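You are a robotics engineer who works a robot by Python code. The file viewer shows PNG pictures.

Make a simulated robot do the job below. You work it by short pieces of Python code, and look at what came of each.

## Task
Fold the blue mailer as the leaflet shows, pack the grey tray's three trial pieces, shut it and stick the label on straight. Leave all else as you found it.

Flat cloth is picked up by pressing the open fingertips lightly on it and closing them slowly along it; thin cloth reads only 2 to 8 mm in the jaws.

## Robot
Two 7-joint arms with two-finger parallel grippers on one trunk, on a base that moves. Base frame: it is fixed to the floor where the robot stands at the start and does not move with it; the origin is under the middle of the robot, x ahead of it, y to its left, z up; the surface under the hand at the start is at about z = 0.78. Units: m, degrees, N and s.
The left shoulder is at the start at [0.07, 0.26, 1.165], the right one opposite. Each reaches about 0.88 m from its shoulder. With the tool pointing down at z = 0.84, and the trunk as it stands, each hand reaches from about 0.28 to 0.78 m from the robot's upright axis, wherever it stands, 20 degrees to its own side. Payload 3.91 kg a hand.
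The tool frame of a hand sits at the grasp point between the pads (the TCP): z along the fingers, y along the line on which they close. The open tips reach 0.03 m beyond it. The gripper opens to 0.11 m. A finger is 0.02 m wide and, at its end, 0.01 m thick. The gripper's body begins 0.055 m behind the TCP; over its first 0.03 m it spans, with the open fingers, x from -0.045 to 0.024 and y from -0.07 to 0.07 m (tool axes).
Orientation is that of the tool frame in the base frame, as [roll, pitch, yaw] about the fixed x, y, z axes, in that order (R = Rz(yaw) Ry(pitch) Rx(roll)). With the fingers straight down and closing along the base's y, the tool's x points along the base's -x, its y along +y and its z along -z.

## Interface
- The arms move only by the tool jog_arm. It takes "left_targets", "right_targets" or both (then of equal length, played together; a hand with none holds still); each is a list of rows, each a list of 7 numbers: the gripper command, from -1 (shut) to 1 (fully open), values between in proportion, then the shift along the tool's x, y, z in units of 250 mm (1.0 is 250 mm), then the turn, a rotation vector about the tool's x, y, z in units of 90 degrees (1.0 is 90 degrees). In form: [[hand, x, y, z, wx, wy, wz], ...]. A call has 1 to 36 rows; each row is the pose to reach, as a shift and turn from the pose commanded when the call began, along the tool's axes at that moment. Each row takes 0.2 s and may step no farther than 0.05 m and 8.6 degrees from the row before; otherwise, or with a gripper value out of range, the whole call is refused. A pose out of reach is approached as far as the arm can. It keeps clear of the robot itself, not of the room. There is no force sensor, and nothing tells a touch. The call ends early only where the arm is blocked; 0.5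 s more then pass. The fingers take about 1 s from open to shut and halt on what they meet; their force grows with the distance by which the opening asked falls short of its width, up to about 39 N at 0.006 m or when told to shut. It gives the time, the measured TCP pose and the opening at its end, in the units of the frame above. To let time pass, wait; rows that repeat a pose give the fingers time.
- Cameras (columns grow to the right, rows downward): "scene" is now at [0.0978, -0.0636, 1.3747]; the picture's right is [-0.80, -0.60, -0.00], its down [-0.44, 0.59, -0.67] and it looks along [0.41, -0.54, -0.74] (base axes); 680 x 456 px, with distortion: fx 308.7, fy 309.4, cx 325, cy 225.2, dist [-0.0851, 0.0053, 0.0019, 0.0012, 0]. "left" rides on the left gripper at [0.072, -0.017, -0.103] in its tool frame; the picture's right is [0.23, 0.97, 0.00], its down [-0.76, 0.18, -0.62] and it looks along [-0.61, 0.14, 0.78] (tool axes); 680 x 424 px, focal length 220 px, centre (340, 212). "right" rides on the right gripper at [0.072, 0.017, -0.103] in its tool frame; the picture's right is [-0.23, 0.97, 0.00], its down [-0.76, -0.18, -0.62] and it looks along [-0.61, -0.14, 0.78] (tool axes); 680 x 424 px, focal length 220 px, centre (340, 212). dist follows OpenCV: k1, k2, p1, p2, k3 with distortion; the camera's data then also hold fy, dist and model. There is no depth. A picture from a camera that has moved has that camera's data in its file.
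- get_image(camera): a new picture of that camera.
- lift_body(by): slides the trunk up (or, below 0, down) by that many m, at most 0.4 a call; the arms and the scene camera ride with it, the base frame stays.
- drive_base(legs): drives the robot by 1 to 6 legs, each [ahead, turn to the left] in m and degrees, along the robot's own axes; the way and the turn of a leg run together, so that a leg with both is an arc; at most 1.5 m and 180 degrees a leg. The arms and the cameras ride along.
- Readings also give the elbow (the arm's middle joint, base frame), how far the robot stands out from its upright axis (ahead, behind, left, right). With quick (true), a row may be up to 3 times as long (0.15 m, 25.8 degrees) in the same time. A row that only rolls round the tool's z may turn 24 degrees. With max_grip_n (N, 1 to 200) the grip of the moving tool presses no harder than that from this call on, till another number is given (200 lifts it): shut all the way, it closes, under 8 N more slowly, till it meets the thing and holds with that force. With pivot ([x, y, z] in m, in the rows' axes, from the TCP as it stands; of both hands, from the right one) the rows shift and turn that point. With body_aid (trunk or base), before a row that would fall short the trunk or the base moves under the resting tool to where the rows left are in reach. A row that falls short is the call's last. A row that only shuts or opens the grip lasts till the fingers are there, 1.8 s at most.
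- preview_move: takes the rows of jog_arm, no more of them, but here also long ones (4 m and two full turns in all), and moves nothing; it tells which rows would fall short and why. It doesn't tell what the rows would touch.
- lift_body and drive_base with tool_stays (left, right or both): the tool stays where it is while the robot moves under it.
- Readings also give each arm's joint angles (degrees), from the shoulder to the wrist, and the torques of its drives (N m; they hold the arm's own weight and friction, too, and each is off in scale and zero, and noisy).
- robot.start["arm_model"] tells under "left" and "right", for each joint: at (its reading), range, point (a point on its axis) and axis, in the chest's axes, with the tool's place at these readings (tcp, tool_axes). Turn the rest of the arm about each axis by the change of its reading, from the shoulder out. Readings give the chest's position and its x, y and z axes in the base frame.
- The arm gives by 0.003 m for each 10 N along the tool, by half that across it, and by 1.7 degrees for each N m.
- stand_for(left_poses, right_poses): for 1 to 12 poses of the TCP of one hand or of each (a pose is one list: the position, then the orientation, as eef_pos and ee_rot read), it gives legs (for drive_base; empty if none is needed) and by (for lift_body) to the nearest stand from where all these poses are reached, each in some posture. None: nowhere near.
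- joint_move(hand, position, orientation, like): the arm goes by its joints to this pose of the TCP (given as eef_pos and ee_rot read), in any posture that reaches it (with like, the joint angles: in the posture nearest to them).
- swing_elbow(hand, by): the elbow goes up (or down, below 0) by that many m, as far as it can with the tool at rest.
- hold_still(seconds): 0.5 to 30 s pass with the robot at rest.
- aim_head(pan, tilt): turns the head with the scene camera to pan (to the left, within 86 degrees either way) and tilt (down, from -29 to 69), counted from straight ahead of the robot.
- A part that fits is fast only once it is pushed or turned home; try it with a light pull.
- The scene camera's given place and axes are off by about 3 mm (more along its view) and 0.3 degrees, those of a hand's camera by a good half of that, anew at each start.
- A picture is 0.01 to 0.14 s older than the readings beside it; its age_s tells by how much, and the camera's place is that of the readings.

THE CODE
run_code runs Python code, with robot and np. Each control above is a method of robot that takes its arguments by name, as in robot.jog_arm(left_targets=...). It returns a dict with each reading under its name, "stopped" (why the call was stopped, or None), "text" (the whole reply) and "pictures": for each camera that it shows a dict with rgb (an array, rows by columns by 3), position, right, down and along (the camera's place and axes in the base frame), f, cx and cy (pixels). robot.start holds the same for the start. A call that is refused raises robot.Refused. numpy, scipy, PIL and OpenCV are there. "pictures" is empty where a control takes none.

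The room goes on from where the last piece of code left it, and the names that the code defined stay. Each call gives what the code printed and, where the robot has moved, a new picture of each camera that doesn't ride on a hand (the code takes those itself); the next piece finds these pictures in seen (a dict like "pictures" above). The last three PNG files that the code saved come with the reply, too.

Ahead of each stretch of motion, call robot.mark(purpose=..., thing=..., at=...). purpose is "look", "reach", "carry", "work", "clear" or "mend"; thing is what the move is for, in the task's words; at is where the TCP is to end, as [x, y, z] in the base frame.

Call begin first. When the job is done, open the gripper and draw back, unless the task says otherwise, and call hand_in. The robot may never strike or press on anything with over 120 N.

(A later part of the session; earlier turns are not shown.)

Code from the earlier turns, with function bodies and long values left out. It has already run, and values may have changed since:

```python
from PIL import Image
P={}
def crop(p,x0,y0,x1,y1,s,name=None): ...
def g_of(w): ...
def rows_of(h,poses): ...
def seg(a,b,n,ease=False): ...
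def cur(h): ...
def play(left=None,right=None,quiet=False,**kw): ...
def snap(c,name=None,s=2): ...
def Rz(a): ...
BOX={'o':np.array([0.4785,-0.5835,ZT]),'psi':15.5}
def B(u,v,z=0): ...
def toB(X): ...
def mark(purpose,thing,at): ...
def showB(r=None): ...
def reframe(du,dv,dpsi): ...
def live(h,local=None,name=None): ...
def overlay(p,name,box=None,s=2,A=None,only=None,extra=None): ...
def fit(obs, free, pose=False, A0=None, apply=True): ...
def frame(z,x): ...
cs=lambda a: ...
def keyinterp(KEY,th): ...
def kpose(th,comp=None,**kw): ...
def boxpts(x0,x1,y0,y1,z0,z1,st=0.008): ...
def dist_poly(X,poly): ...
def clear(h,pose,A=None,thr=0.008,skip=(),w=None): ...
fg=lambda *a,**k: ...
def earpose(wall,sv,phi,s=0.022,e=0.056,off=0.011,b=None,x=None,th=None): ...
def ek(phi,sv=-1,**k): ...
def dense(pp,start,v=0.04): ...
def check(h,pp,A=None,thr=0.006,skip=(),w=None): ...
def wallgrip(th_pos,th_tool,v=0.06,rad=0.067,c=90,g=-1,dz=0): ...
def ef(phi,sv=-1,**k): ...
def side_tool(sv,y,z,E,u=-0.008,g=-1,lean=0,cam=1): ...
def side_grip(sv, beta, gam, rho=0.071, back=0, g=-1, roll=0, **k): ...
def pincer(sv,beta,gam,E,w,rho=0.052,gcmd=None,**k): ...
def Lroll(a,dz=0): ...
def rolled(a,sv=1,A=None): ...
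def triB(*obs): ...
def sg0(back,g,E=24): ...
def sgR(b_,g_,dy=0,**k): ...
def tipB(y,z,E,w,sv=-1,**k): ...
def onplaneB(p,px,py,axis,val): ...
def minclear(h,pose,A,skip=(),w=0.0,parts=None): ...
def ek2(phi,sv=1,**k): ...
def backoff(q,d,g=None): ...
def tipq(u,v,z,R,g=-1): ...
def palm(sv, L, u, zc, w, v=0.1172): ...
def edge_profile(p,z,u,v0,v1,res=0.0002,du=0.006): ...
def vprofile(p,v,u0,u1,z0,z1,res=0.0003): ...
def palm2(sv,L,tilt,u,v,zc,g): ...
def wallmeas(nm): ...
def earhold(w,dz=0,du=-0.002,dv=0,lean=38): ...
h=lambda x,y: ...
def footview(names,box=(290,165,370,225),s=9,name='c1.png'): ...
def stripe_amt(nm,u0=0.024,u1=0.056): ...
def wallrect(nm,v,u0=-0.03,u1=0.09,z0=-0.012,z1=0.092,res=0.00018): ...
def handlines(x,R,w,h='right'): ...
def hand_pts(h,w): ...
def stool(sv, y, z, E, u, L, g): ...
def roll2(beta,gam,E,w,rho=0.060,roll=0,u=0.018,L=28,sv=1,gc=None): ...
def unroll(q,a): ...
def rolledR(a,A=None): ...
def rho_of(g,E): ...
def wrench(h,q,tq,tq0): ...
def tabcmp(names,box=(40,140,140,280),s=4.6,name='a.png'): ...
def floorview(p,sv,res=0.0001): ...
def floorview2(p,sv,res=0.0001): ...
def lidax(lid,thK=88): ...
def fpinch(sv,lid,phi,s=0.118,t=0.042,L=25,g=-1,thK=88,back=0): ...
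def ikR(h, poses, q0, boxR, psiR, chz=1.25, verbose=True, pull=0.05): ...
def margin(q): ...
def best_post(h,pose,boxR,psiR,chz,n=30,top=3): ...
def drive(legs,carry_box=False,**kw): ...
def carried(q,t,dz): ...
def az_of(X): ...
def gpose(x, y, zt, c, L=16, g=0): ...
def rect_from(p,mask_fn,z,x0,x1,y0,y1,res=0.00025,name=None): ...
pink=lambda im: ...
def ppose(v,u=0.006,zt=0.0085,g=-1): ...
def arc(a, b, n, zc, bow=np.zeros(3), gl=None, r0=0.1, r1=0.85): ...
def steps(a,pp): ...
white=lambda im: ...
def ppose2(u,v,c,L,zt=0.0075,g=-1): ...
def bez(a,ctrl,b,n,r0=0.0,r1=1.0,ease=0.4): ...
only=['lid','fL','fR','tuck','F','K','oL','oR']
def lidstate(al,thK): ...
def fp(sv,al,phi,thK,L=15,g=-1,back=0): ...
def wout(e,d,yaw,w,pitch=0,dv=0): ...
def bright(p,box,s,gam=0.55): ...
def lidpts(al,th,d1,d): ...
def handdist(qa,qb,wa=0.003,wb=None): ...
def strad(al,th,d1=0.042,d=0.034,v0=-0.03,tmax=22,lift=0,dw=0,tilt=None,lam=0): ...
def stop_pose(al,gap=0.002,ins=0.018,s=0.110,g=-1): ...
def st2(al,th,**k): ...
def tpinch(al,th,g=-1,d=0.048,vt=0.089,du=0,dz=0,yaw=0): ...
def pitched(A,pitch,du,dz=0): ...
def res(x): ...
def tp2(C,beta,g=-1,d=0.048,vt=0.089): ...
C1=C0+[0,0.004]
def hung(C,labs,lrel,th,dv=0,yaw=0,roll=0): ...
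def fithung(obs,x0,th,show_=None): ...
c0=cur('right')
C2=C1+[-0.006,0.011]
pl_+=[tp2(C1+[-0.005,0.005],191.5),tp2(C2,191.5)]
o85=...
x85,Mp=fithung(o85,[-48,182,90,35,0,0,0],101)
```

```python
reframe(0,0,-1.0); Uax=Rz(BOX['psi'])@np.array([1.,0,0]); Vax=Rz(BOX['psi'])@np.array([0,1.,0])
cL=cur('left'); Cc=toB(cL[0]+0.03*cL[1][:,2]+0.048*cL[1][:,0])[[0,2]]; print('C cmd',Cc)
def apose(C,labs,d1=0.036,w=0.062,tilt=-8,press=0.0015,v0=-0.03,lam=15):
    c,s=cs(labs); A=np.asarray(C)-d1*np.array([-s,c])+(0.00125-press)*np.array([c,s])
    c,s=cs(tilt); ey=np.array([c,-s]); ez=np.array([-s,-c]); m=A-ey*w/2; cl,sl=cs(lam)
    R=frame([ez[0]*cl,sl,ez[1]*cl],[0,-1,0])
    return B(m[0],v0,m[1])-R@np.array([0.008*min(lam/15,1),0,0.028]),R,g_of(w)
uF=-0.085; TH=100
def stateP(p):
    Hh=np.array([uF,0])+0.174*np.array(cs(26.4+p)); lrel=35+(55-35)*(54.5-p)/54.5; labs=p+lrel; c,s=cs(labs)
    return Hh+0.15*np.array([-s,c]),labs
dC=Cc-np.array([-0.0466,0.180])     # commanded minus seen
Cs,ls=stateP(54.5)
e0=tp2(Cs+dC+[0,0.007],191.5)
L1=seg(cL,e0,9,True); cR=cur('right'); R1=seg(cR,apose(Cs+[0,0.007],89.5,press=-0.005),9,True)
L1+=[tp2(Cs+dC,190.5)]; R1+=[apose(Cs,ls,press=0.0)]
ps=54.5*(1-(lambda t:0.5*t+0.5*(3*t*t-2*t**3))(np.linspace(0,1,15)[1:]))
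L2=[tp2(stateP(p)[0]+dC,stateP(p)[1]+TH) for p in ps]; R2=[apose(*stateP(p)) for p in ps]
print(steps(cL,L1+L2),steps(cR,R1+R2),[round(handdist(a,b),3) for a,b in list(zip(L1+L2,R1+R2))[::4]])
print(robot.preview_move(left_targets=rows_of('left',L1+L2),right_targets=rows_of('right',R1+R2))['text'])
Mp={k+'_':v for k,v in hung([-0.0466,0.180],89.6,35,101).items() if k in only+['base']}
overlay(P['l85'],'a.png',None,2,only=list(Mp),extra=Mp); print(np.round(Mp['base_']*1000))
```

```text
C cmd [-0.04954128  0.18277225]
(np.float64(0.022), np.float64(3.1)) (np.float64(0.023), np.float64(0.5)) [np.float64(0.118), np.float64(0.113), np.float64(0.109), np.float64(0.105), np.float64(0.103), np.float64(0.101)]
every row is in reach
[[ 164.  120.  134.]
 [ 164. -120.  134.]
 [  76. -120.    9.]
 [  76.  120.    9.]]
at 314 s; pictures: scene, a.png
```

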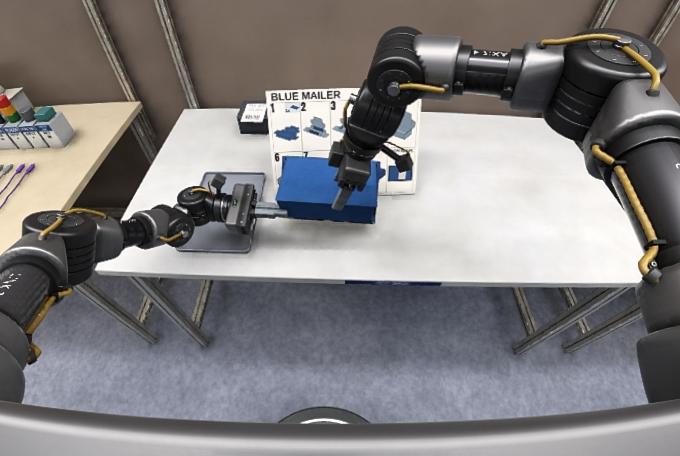

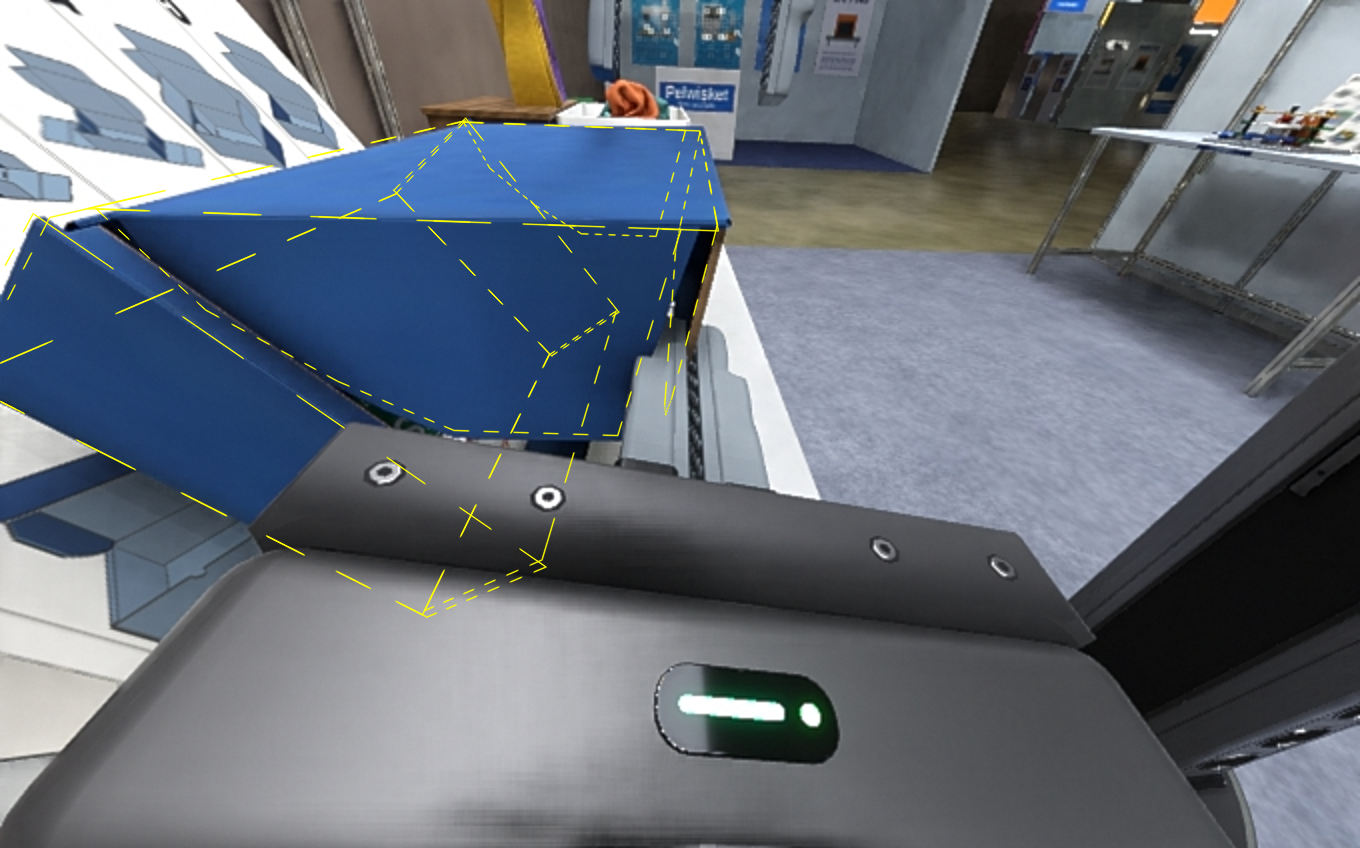

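```python
import inspect
for c in ('scene','left','right'):
    P[c[0]+'90']=snap(c,c[0]+'90.png')
for nm,pp in (('L1',L1),('R1',R1),('L2',L2),('R2',R2)):
    print(nm,[tuple(np.round(toB(q[0])*1000).astype(int).tolist())+(round((q[2]+1)*55),) for q in pp])
```

```text
L1 [(-52, 118, 136, 0), (-68, 118, 136, 0), (-88, 119, 136, 0), (-110, 119, 136, 0), (-132, 119, 136, 0), (-153, 119, 136, 0), (-173, 119, 136, 0), (-189, 119, 136, 0), (-201, 119, 136, 0), (-202, 119, 129, 0)]
R1 [(-51, -30, 230, 65), (-68, -30, 228, 65), (-89, -30, 225, 64), (-111, -30, 223, 64), (-134, -30, 220, 63), (-157, -30, 217, 63), (-177, -30, 214, 63), (-194, -30, 212, 62), (-206, -30, 211, 62), (-206, -30, 199, 62)]
L2 [(-197, 119, 131, 0), (-189, 119, 134, 0), (-180, 119, 136, 0), (-169, 119, 139, 0), (-158, 119, 141, 0), (-146, 119, 141, 0), (-134, 119, 141, 0), (-123, 119, 140, 0), (-112, 119, 138, 0), (-102, 119, 135, 0), (-93, 119, 132, 0), (-86, 119, 128, 0), (-80, 119, 125, 0), (-75, 119, 123, 0)]
R2 [(-199, -30, 199, 62), (-190, -30, 201, 62), (-179, -30, 202, 62), (-166, -30, 203, 62), (-153, -30, 203, 62), (-139, -30, 202, 62), (-125, -30, 199, 62), (-112, -30, 196, 62), (-99, -30, 191, 62), (-88, -30, 186, 62), (-78, -30, 181, 62), (-69, -30, 176, 62), (-62, -30, 171, 62), (-57, -30, 167, 62)]
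at 314 s; pictures: s90.png.png, l90.png.png, r90.png.png
```

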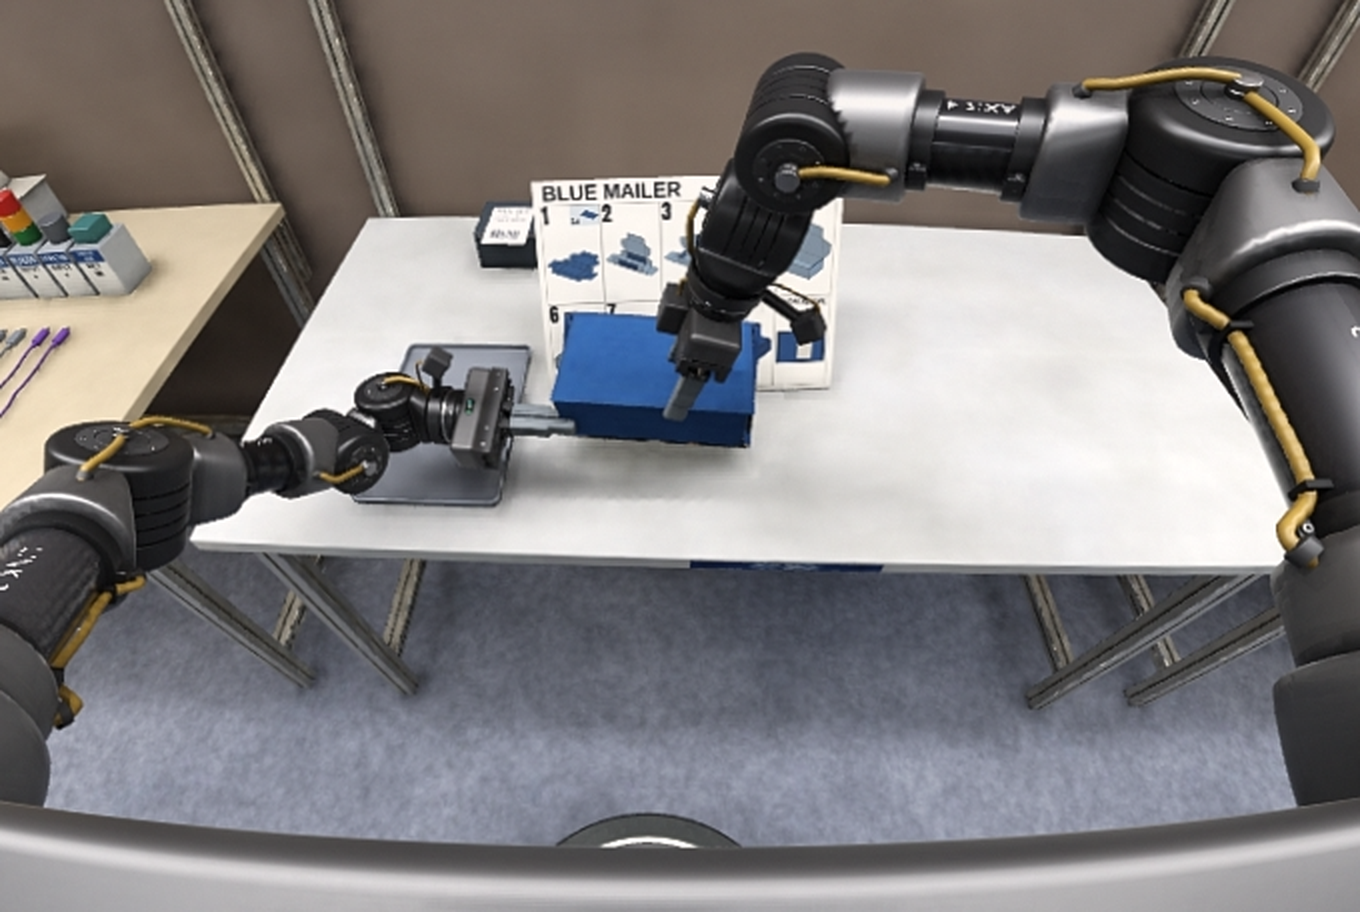

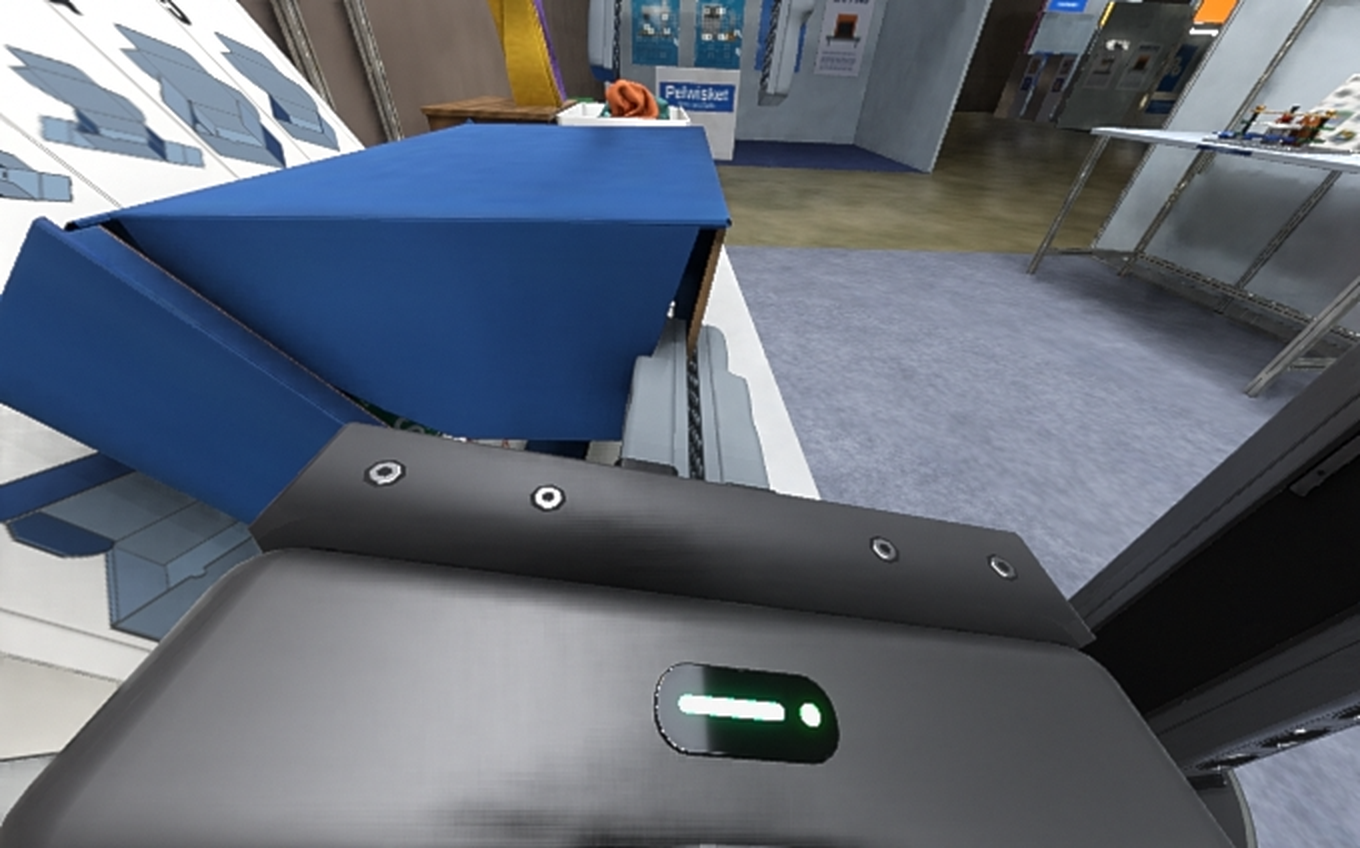

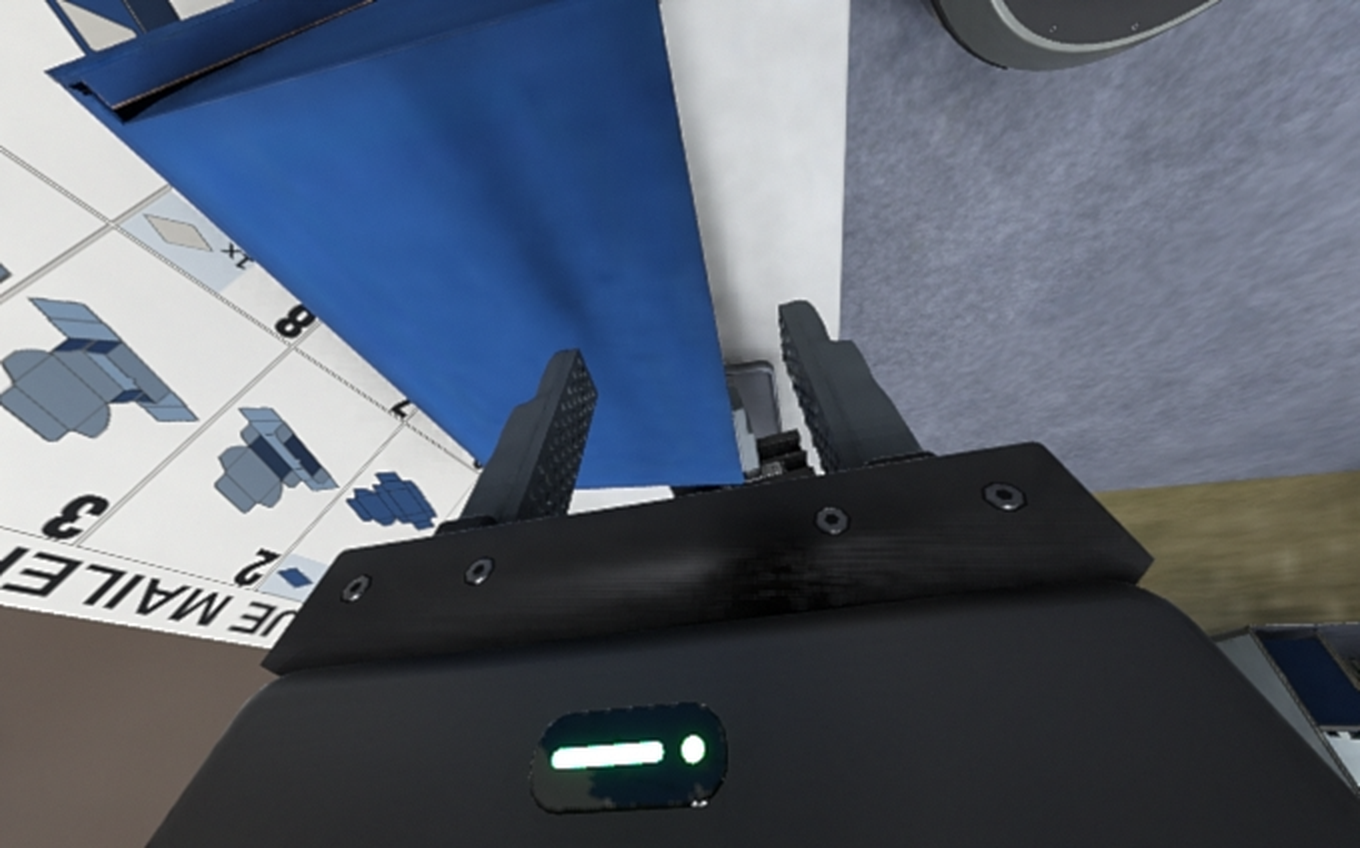

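```python
mark('mend','blue mailer: draw it away from the leaflet and set it down',L1[-1][0])
r=play(left=L1,right=R1); showB()
for c in ('left','right'): snap(c,c[0]+'91')
P['s91']=snap('scene')
```

```text
t 317.1 stopped None
  left [0.1941, 0.068, 0.909] [-96.3, -79.7, -178.2] w 0.0018 err mm [ 1.6 -1.3  0.3] deg [ 1.1  0.2 -0.1]
     q [67.0, 44.2, -125.7, 95.5, 28.4, 43.4, -130.5] tq [25.49, 5.27, 10.67, 5.34, 2.67, 2.34, -0.02] elb [0.0877, 0.4485, 1.1206]
  right [0.1762, -0.082, 0.9784] [-171.0, 14.9, -91.7] w 0.0626 err mm [-0.5 -3.6 -0.2] deg [ 0.  -0.7  0.3]
     q [96.1, 10.6, -101.4, 124.9, -68.6, -15.4, 115.7] tq [19.76, -0.67, 5.17, 1.04, 0.21, 0.19, 0.05] elb [0.2177, -0.3596, 1.2839]
  base [-0.2332, -0.0645, 0.4] chest [-0.2327, -0.0638, 1.2504] out [0.514, 0.284, 0.589, 0.373]
  B left tcp [-199.9  117.8  129. ] tip [-200.    87.8  128.4] errB [ 1.7 -1.2  0.3] w 0.0018
  B right tcp [-206.5  -33.1  198.4] tip [-202.1  -25.3  169.8] errB [-0.3 -3.6 -0.2] w 0.0626
at 317 s; pictures: scene, l91.png, r91.png
```

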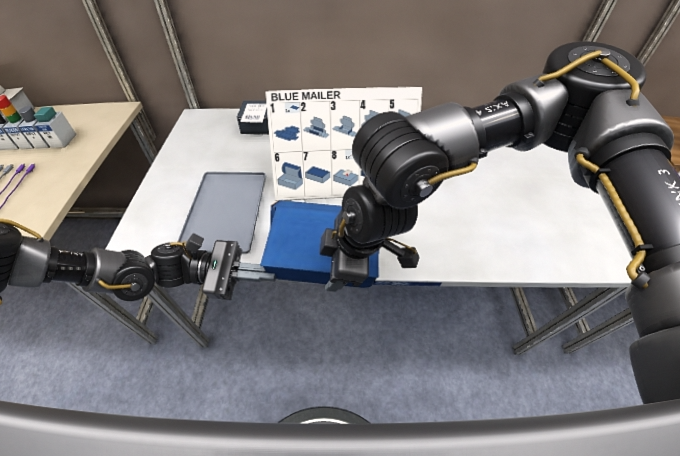

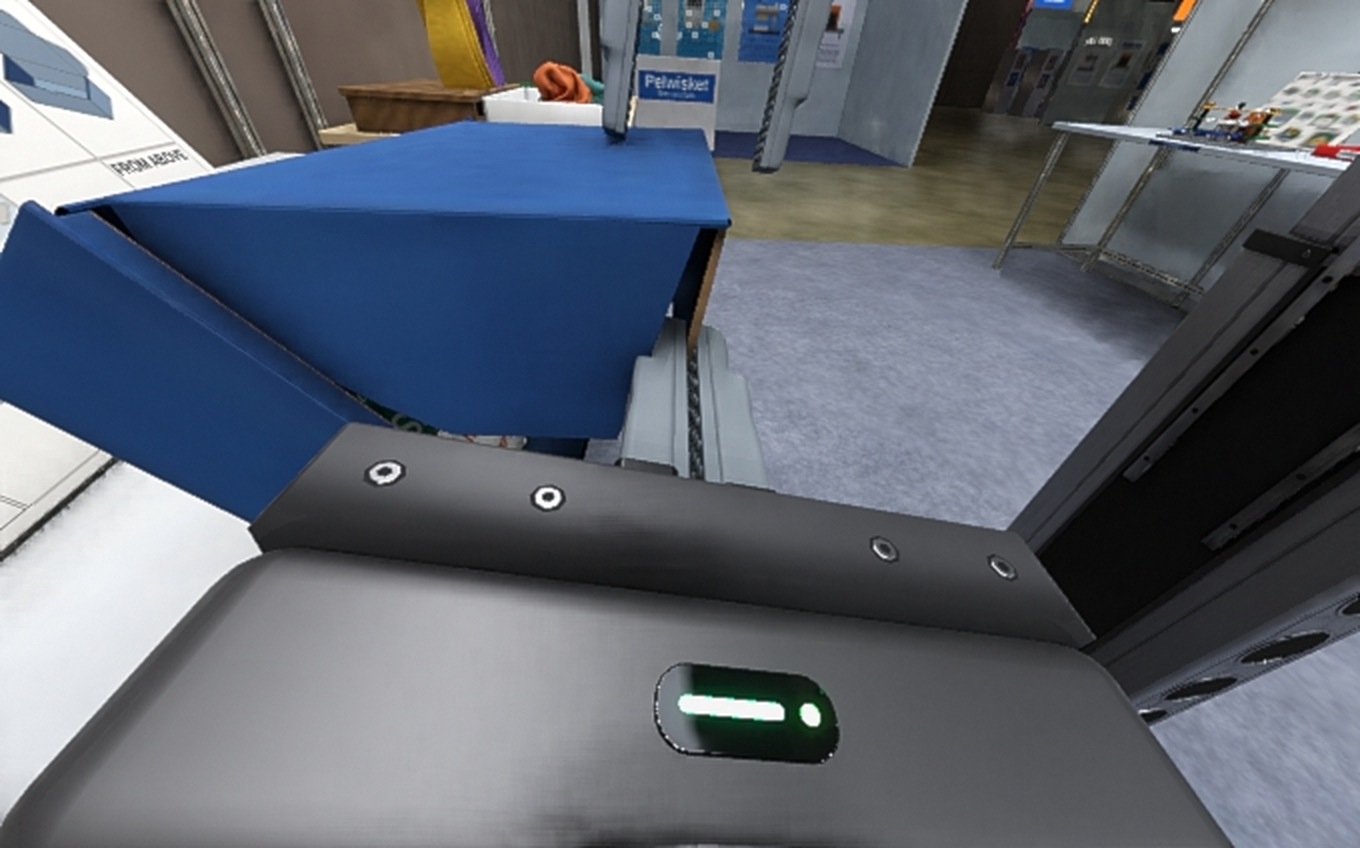

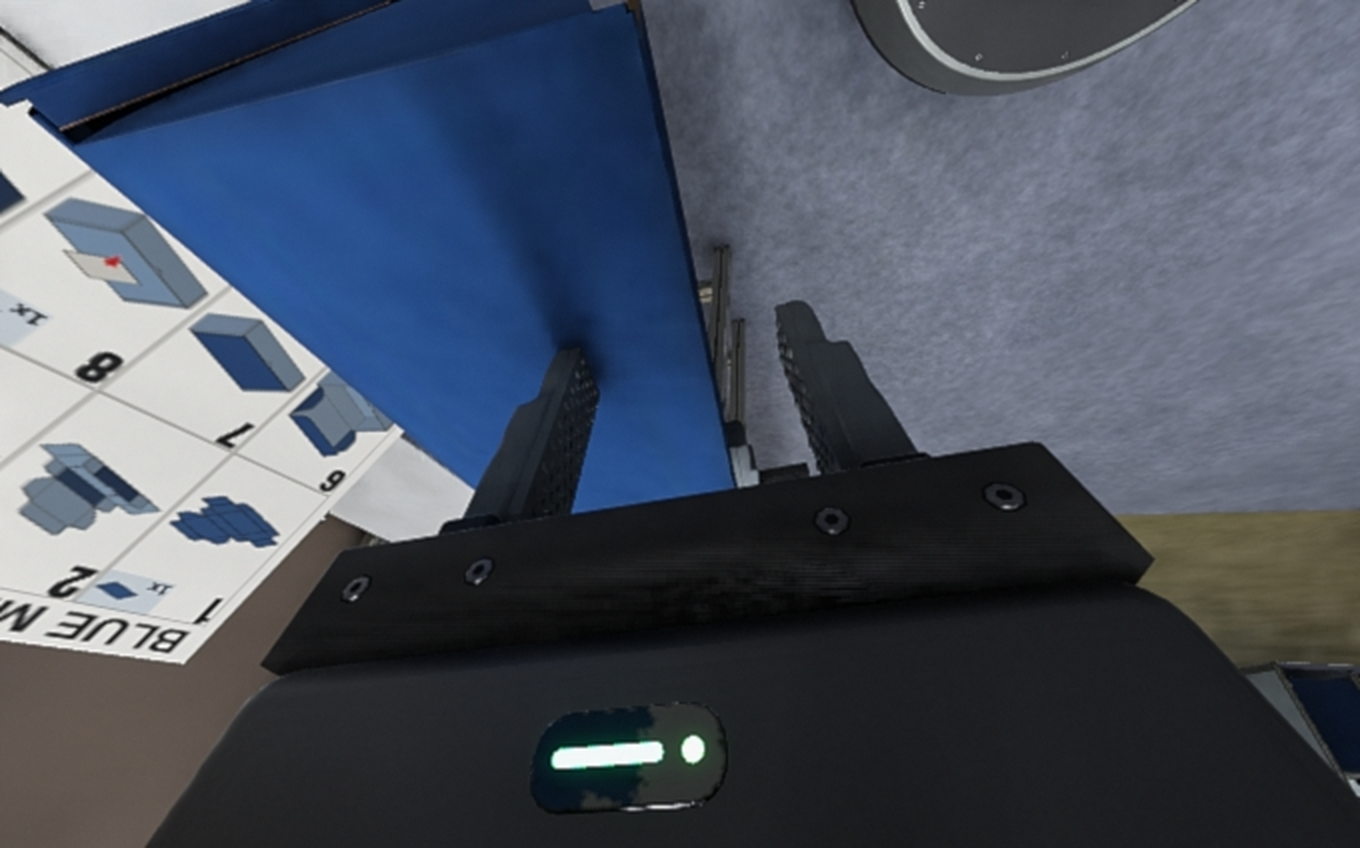

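```python
mark('mend','blue mailer: lower it flat on the table',L2[-1][0])
r=play(left=L2,right=R2); showB()
for c in ('left','right'): snap(c,c[0]+'92')
P['s92']=snap('scene')
```

```text
t 320.5 stopped None
  left [0.3195, 0.0593, 0.905] [90.7, -64.7, -5.3] w 0.0018 err mm [ 1.  -0.5  2.3] deg [ 0.3  0.3 -0.3]
     q [60.6, 33.3, -105.4, 66.3, 19.2, 60.8, -86.6] tq [27.1, 3.41, 9.52, 0.07, 1.79, 0.15, 0.02] elb [0.117, 0.3812, 1.0778]
  right [0.325, -0.092, 0.9468] [-171.4, 14.7, -91.7] w 0.0627 err mm [-0.1 -2.3 -0.3] deg [-0.2 -0.3  0.4]
     q [92.5, 12.9, -104.5, 92.0, -60.2, -4.4, 82.1] tq [25.44, -0.95, 7.95, 0.0, 0.48, 0.1, -0.11] elb [0.2185, -0.3741, 1.2558]
  base [-0.2333, -0.0645, 0.4] chest [-0.232, -0.0631, 1.2493] out [0.634, 0.284, 0.52, 0.383]
  B left tcp [-74.2 118.6 125. ] tip [-74.4  88.6 124.8] errB [ 1.  -0.4  2.3] w 0.0018
  B right tcp [-57.3 -31.8 166.8] tip [-53.2 -24.1 138.1] errB [ 0.1 -2.3 -0.3] w 0.0627
at 320 s; pictures: scene, l92.png, r92.png
```

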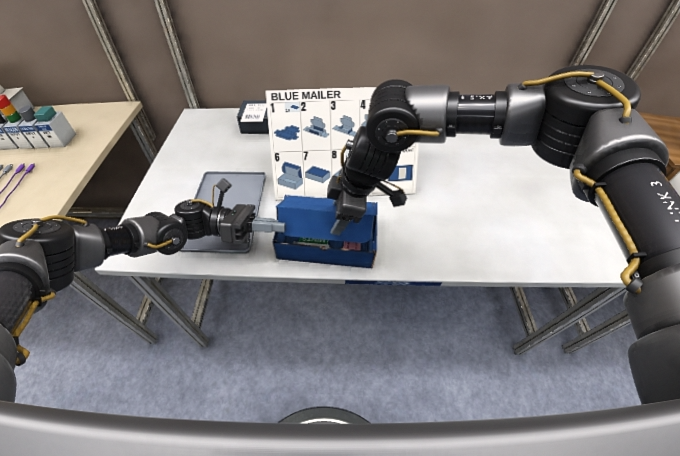

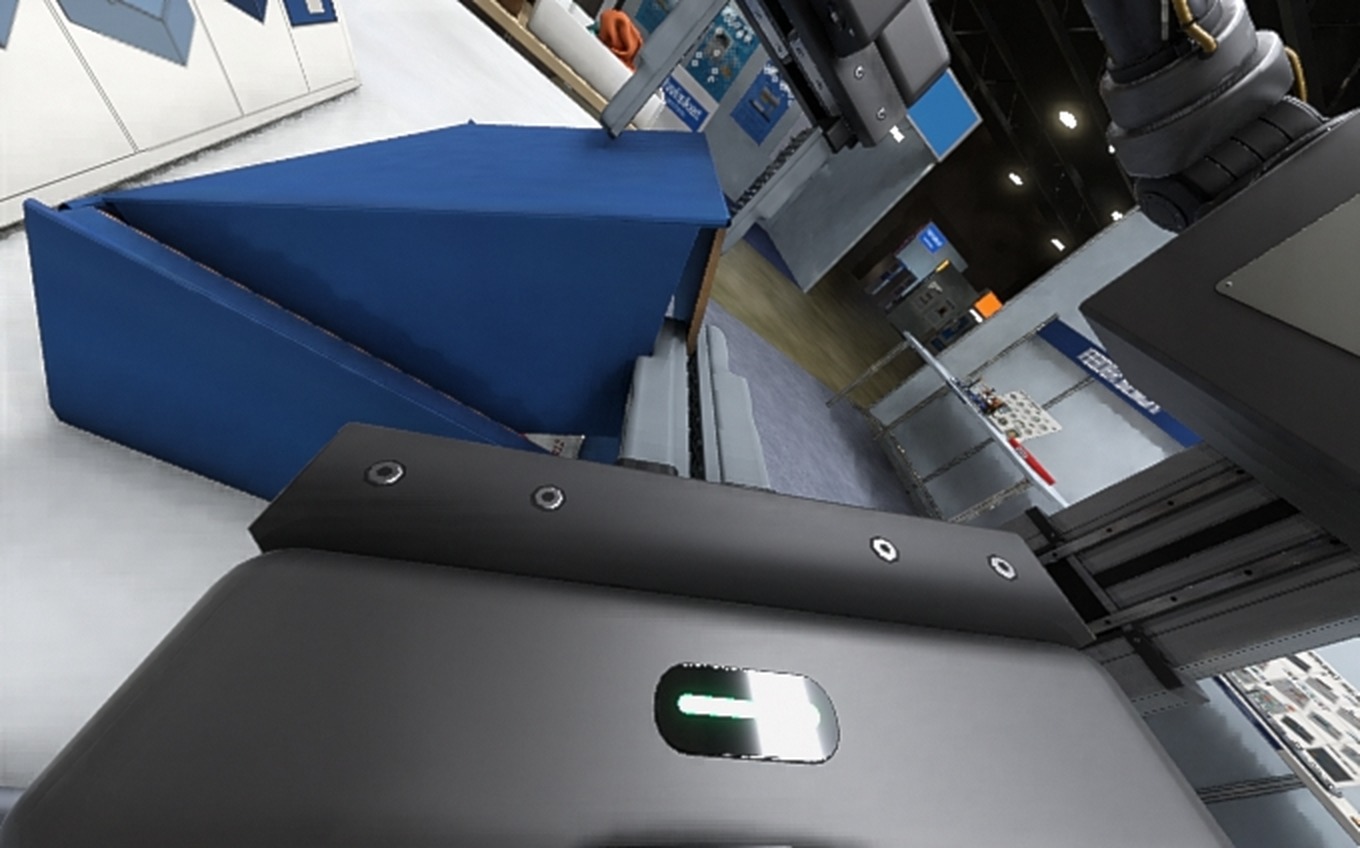

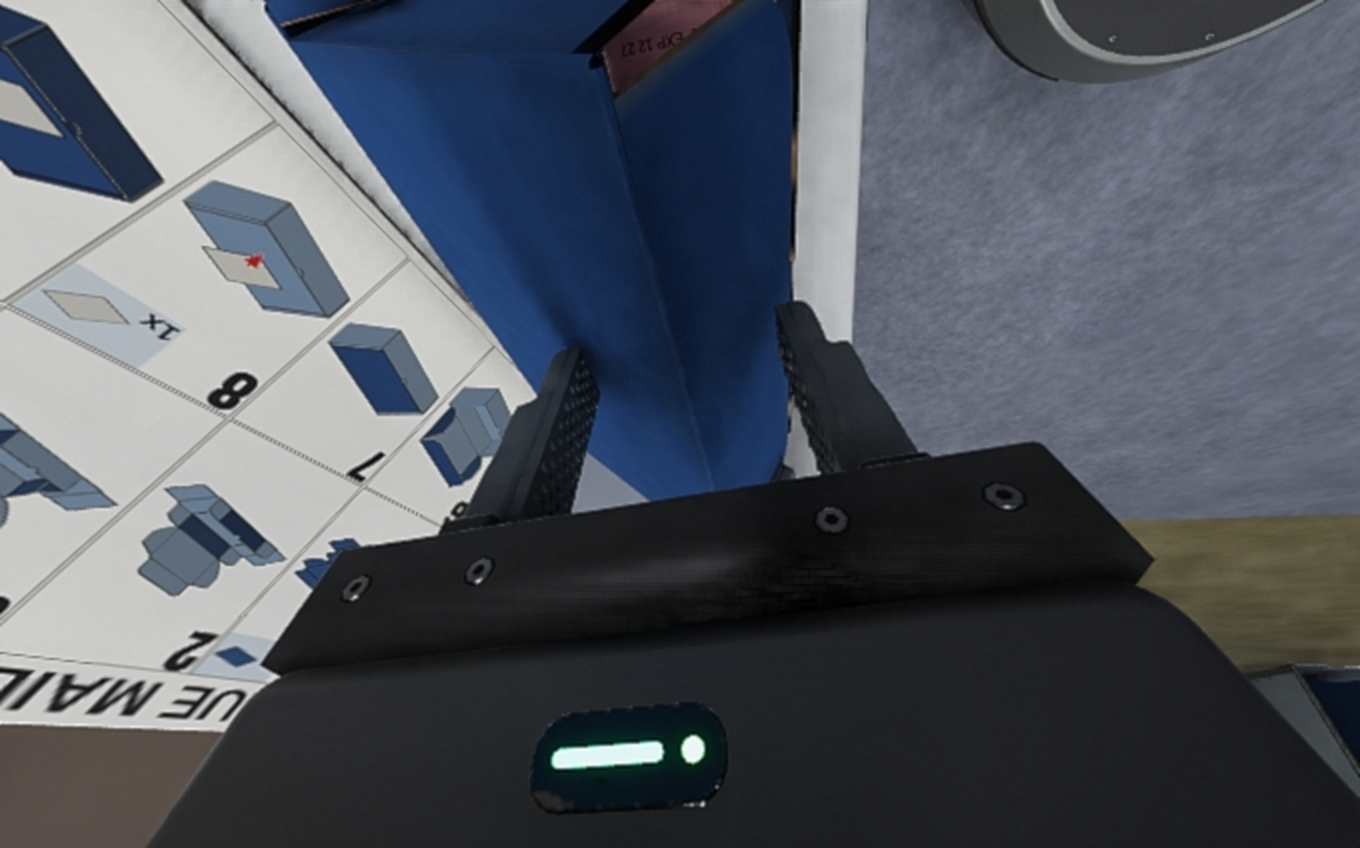

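```python
def avg(c,n=6):
    ps=[snap(c) for _ in range(n)]; p=dict(ps[0]); p['rgb']=np.mean([q['rgb'].astype(float) for q in ps],0).round().astype(np.uint8); return p
P['s92']=avg('scene')
crop(P['s92'],255,185,395,280,10,'c1.png')
q=dict(P['s92']); q['rgb']=(255*(P['s92']['rgb']/255.)**0.55).astype(np.uint8)
crop(q,255,185,395,280,10,'c2.png')
overlay(P['s92'],'c3.png',(255,185,395,280),10,A={'lid':56,'tuck':100},only=only)
```

```text
at 320 s; pictures: c1.png, c2.png, c3.png
```

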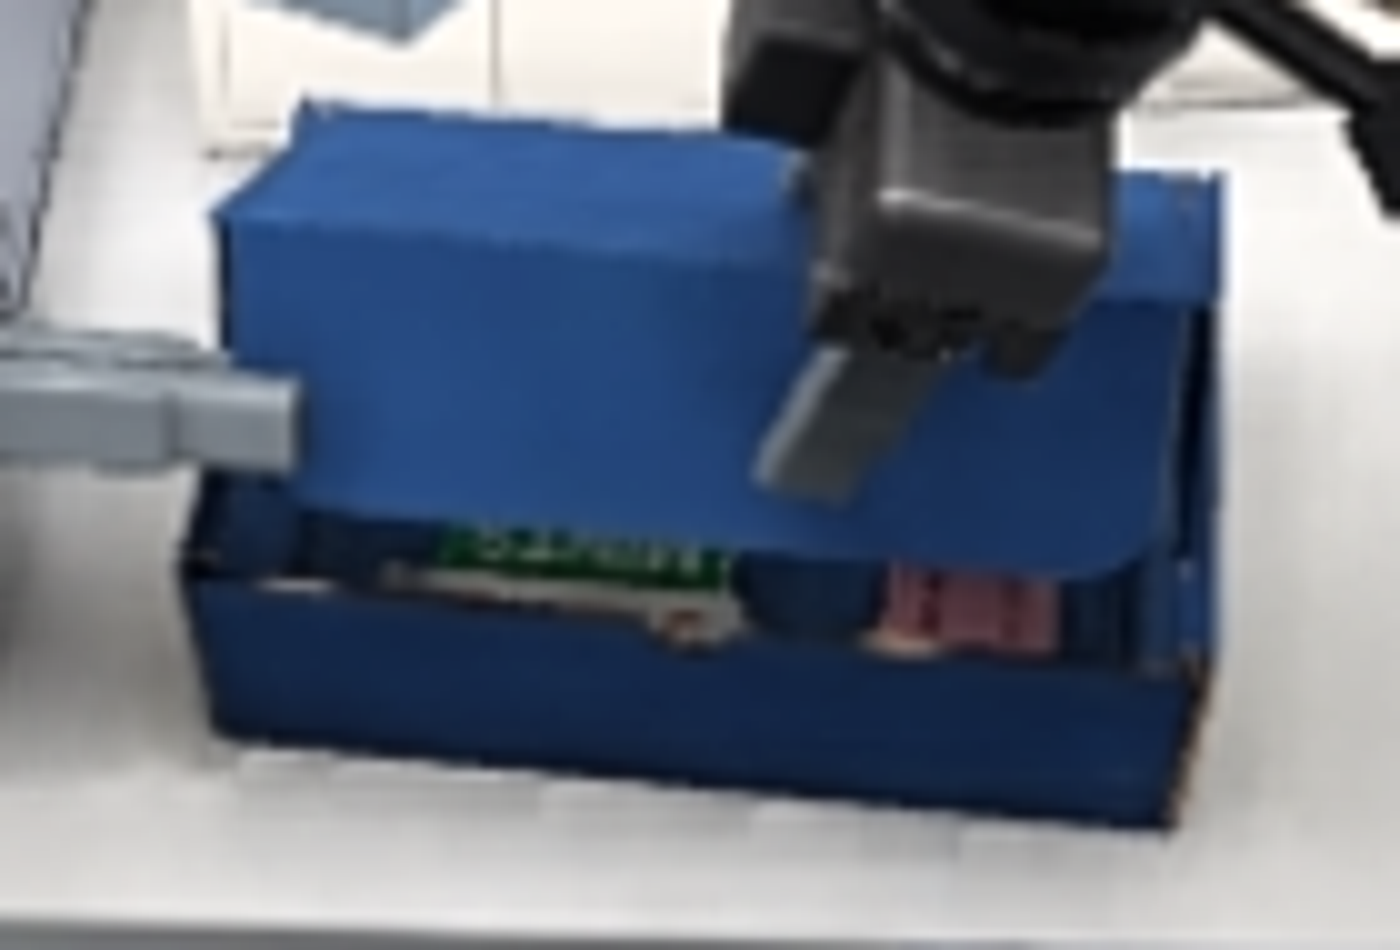

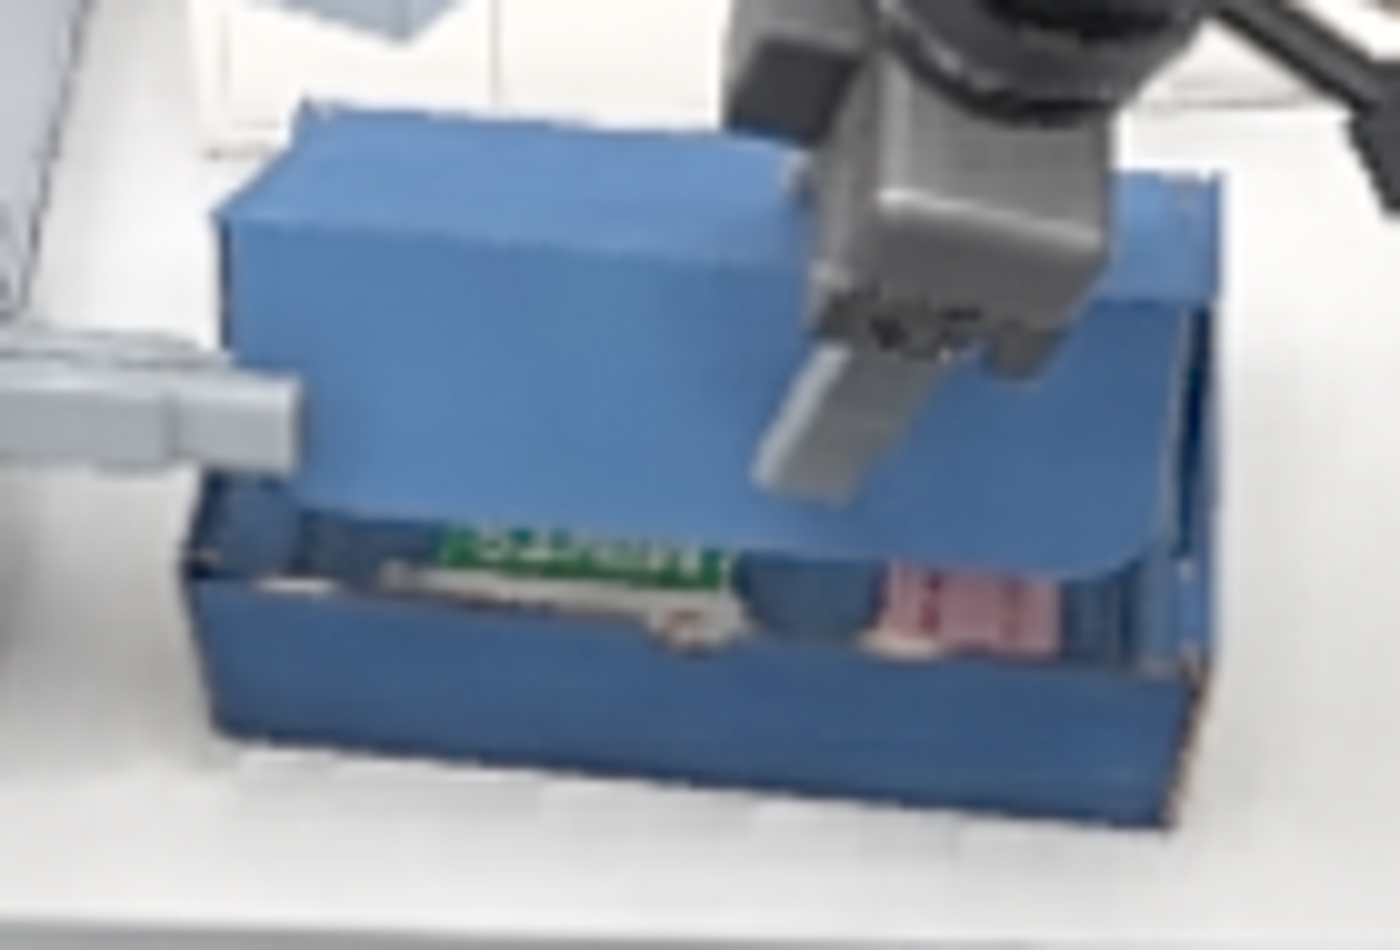

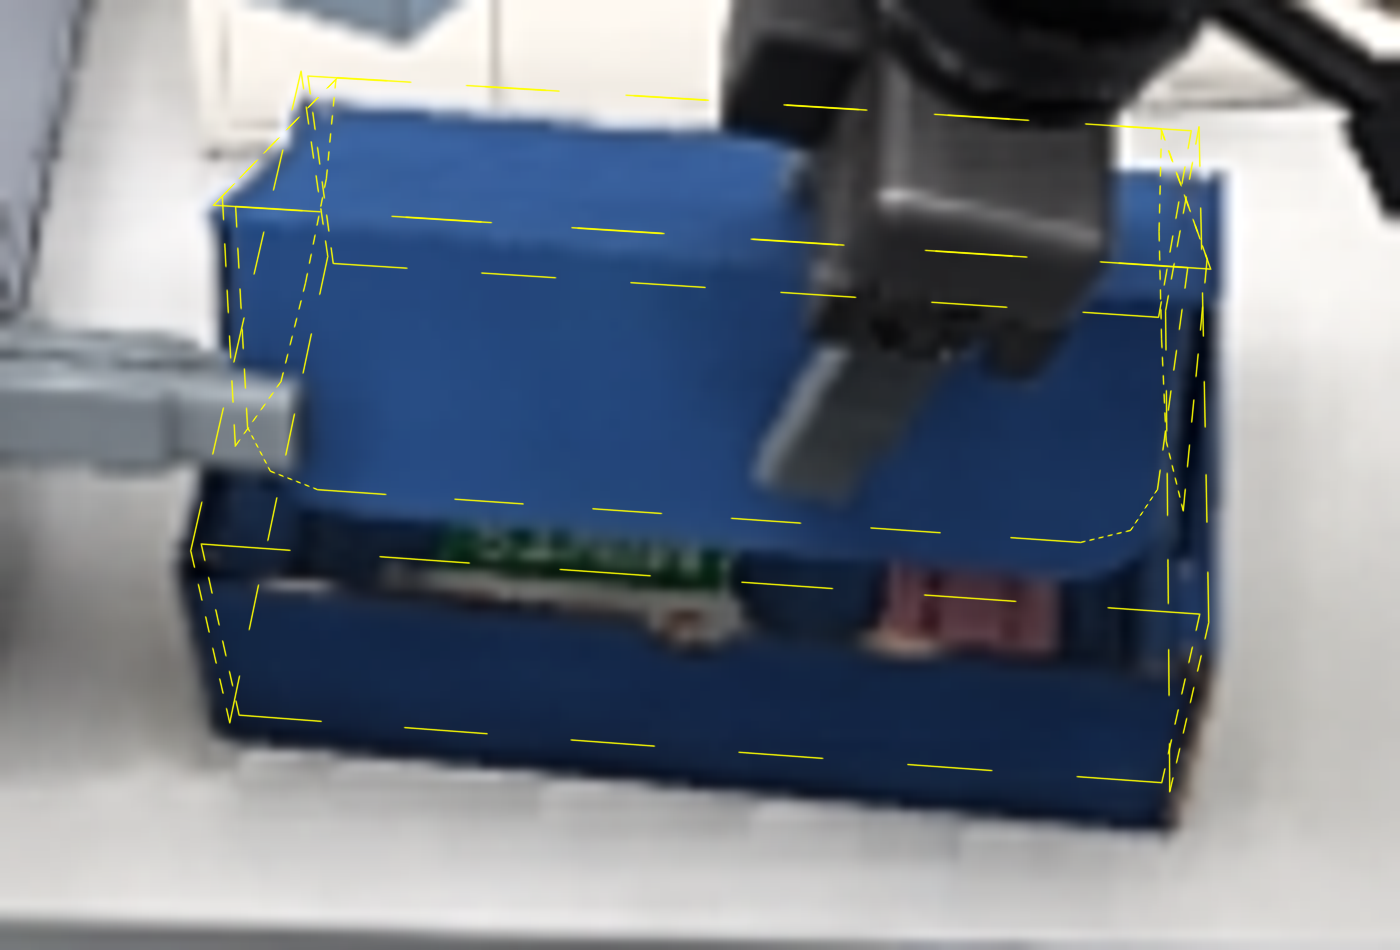

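```python
k=lambda x,y:(255+x/10-0.5,185+y/10-0.5)
s=P['s92']
obs=[(s,'oL',2,*k(182,565)),(s,'oR',2,*k(1212,668)),(s,'oL',3,*k(216,735)),(s,'oR',3,*k(1174,830)),(s,'oL',1,*k(302,100)),(s,'oR',1,*k(1222,173)),(s,'lid',1,*k(214,212)),(s,'lid',2,*k(1220,302)),(s,'tuck',3,*k(320,508)),(s,'tuck',4,*k(1085,577))]
fit(obs,['lid','tuck'],pose=True,A0={'lid':56,'tuck':100},apply=False)
print([k_ for k_ in P if k_[0] in 'slr' and k_[1:].isdigit()])
for nm in ('s60','s61','s72'):
    print(nm,P[nm]['position'])
im=[crop(P[nm],200,130,480,330,3) for nm in ('s49','s51','s60','s61')]
M_=Image.new('RGB',(1680,1200))
for i,a in enumerate(im): M_.paste(a,((i%2)*840,(i//2)*600))
M_.save('c1.png')
```

```text
{'lid': np.float64(54.9), 'tuck': np.float64(100.0), 'du': np.float64(-9.5), 'dv': np.float64(-2.3), 'dpsi': np.float64(-1.6)} res [ 0.5  0.7 -0.2  0.   1.   0.8 -0.4  0.6  1.2 -1.1 -0.5 -0.9 -0.1  0.3
 -0.2 -0.1 -0.7 -0.3 -0.3 -0.1]
['s1', 's2', 'l2', 'r2', 's3', 's4', 'l4', 'l5', 'r5', 'r6', 'r7', 'r8', 'r9', 's9', 'l9', 'r10', 'r11', 'r12', 'r13', 'r14', 'r15', 'r16', 'r17', 'r18', 'l20', 'r21', 'r22', 'r23', 's23', 'r24', 's24', 'r25', 'l25', 's25', 'r26', 'l26', 's26', 'r27', 'l27', 's27', 'r28', 'l28', 's28', 'r29', 's29', 'r30', 's30', 'r31', 's31', 'l31', 'r32', 'r33', 's33', 'r34', 's34', 'r35', 's35', 'l35', 'r36', 's36', 'l36', 's37', 'l37', 'r38', 's38', 'l38', 'r39', 'l39', 's39', 'r40', 'l40', 's40', 'l41', 'r41', 'r42', 'l42', 'r43', 'l43', 's43', 'r44', 'l44', 'r45', 'l45', 'r46', 'l46', 's46', 'r47', 'l47', 's47', 'r48', 'l48', 's48', 'r49', 'l49', 's49', 'l50', 'l51', 'r51', 's51', 'l52', 'r52', 'l53', 'r53', 's60', 'r60', 'l60', 'l61', 'r61', 's61', 'l62', 'l63', 'l64', 'l65', 'l66', 'l67', 'l68', 'l69', 'l70', 'l71', 'l72', 'r72', 's72', 'l73', 'r73', 'l74', 'r74',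 'l75', 'r75', 'r76', 'l76', 'r77', 'l77', 'r78', 'l78', 'l79', 'r80', 'l80', 's80', 'l81', 'l82', 'r82', 's82', 'l83', 'r83', 's83', 'l84', 'r84', 's84', 'l85', 'r85', 's85', 's90', 'l90', 'r90', 'l91', 'r91', 's91', 'l92', 'r92', 's92']
s60 [-0.1071 -0.0618  1.4538]
s61 [-0.1078 -0.0622  1.4538]
s72 [-0.107  -0.0624  1.4527]
at 320 s; pictures: c1.png
```

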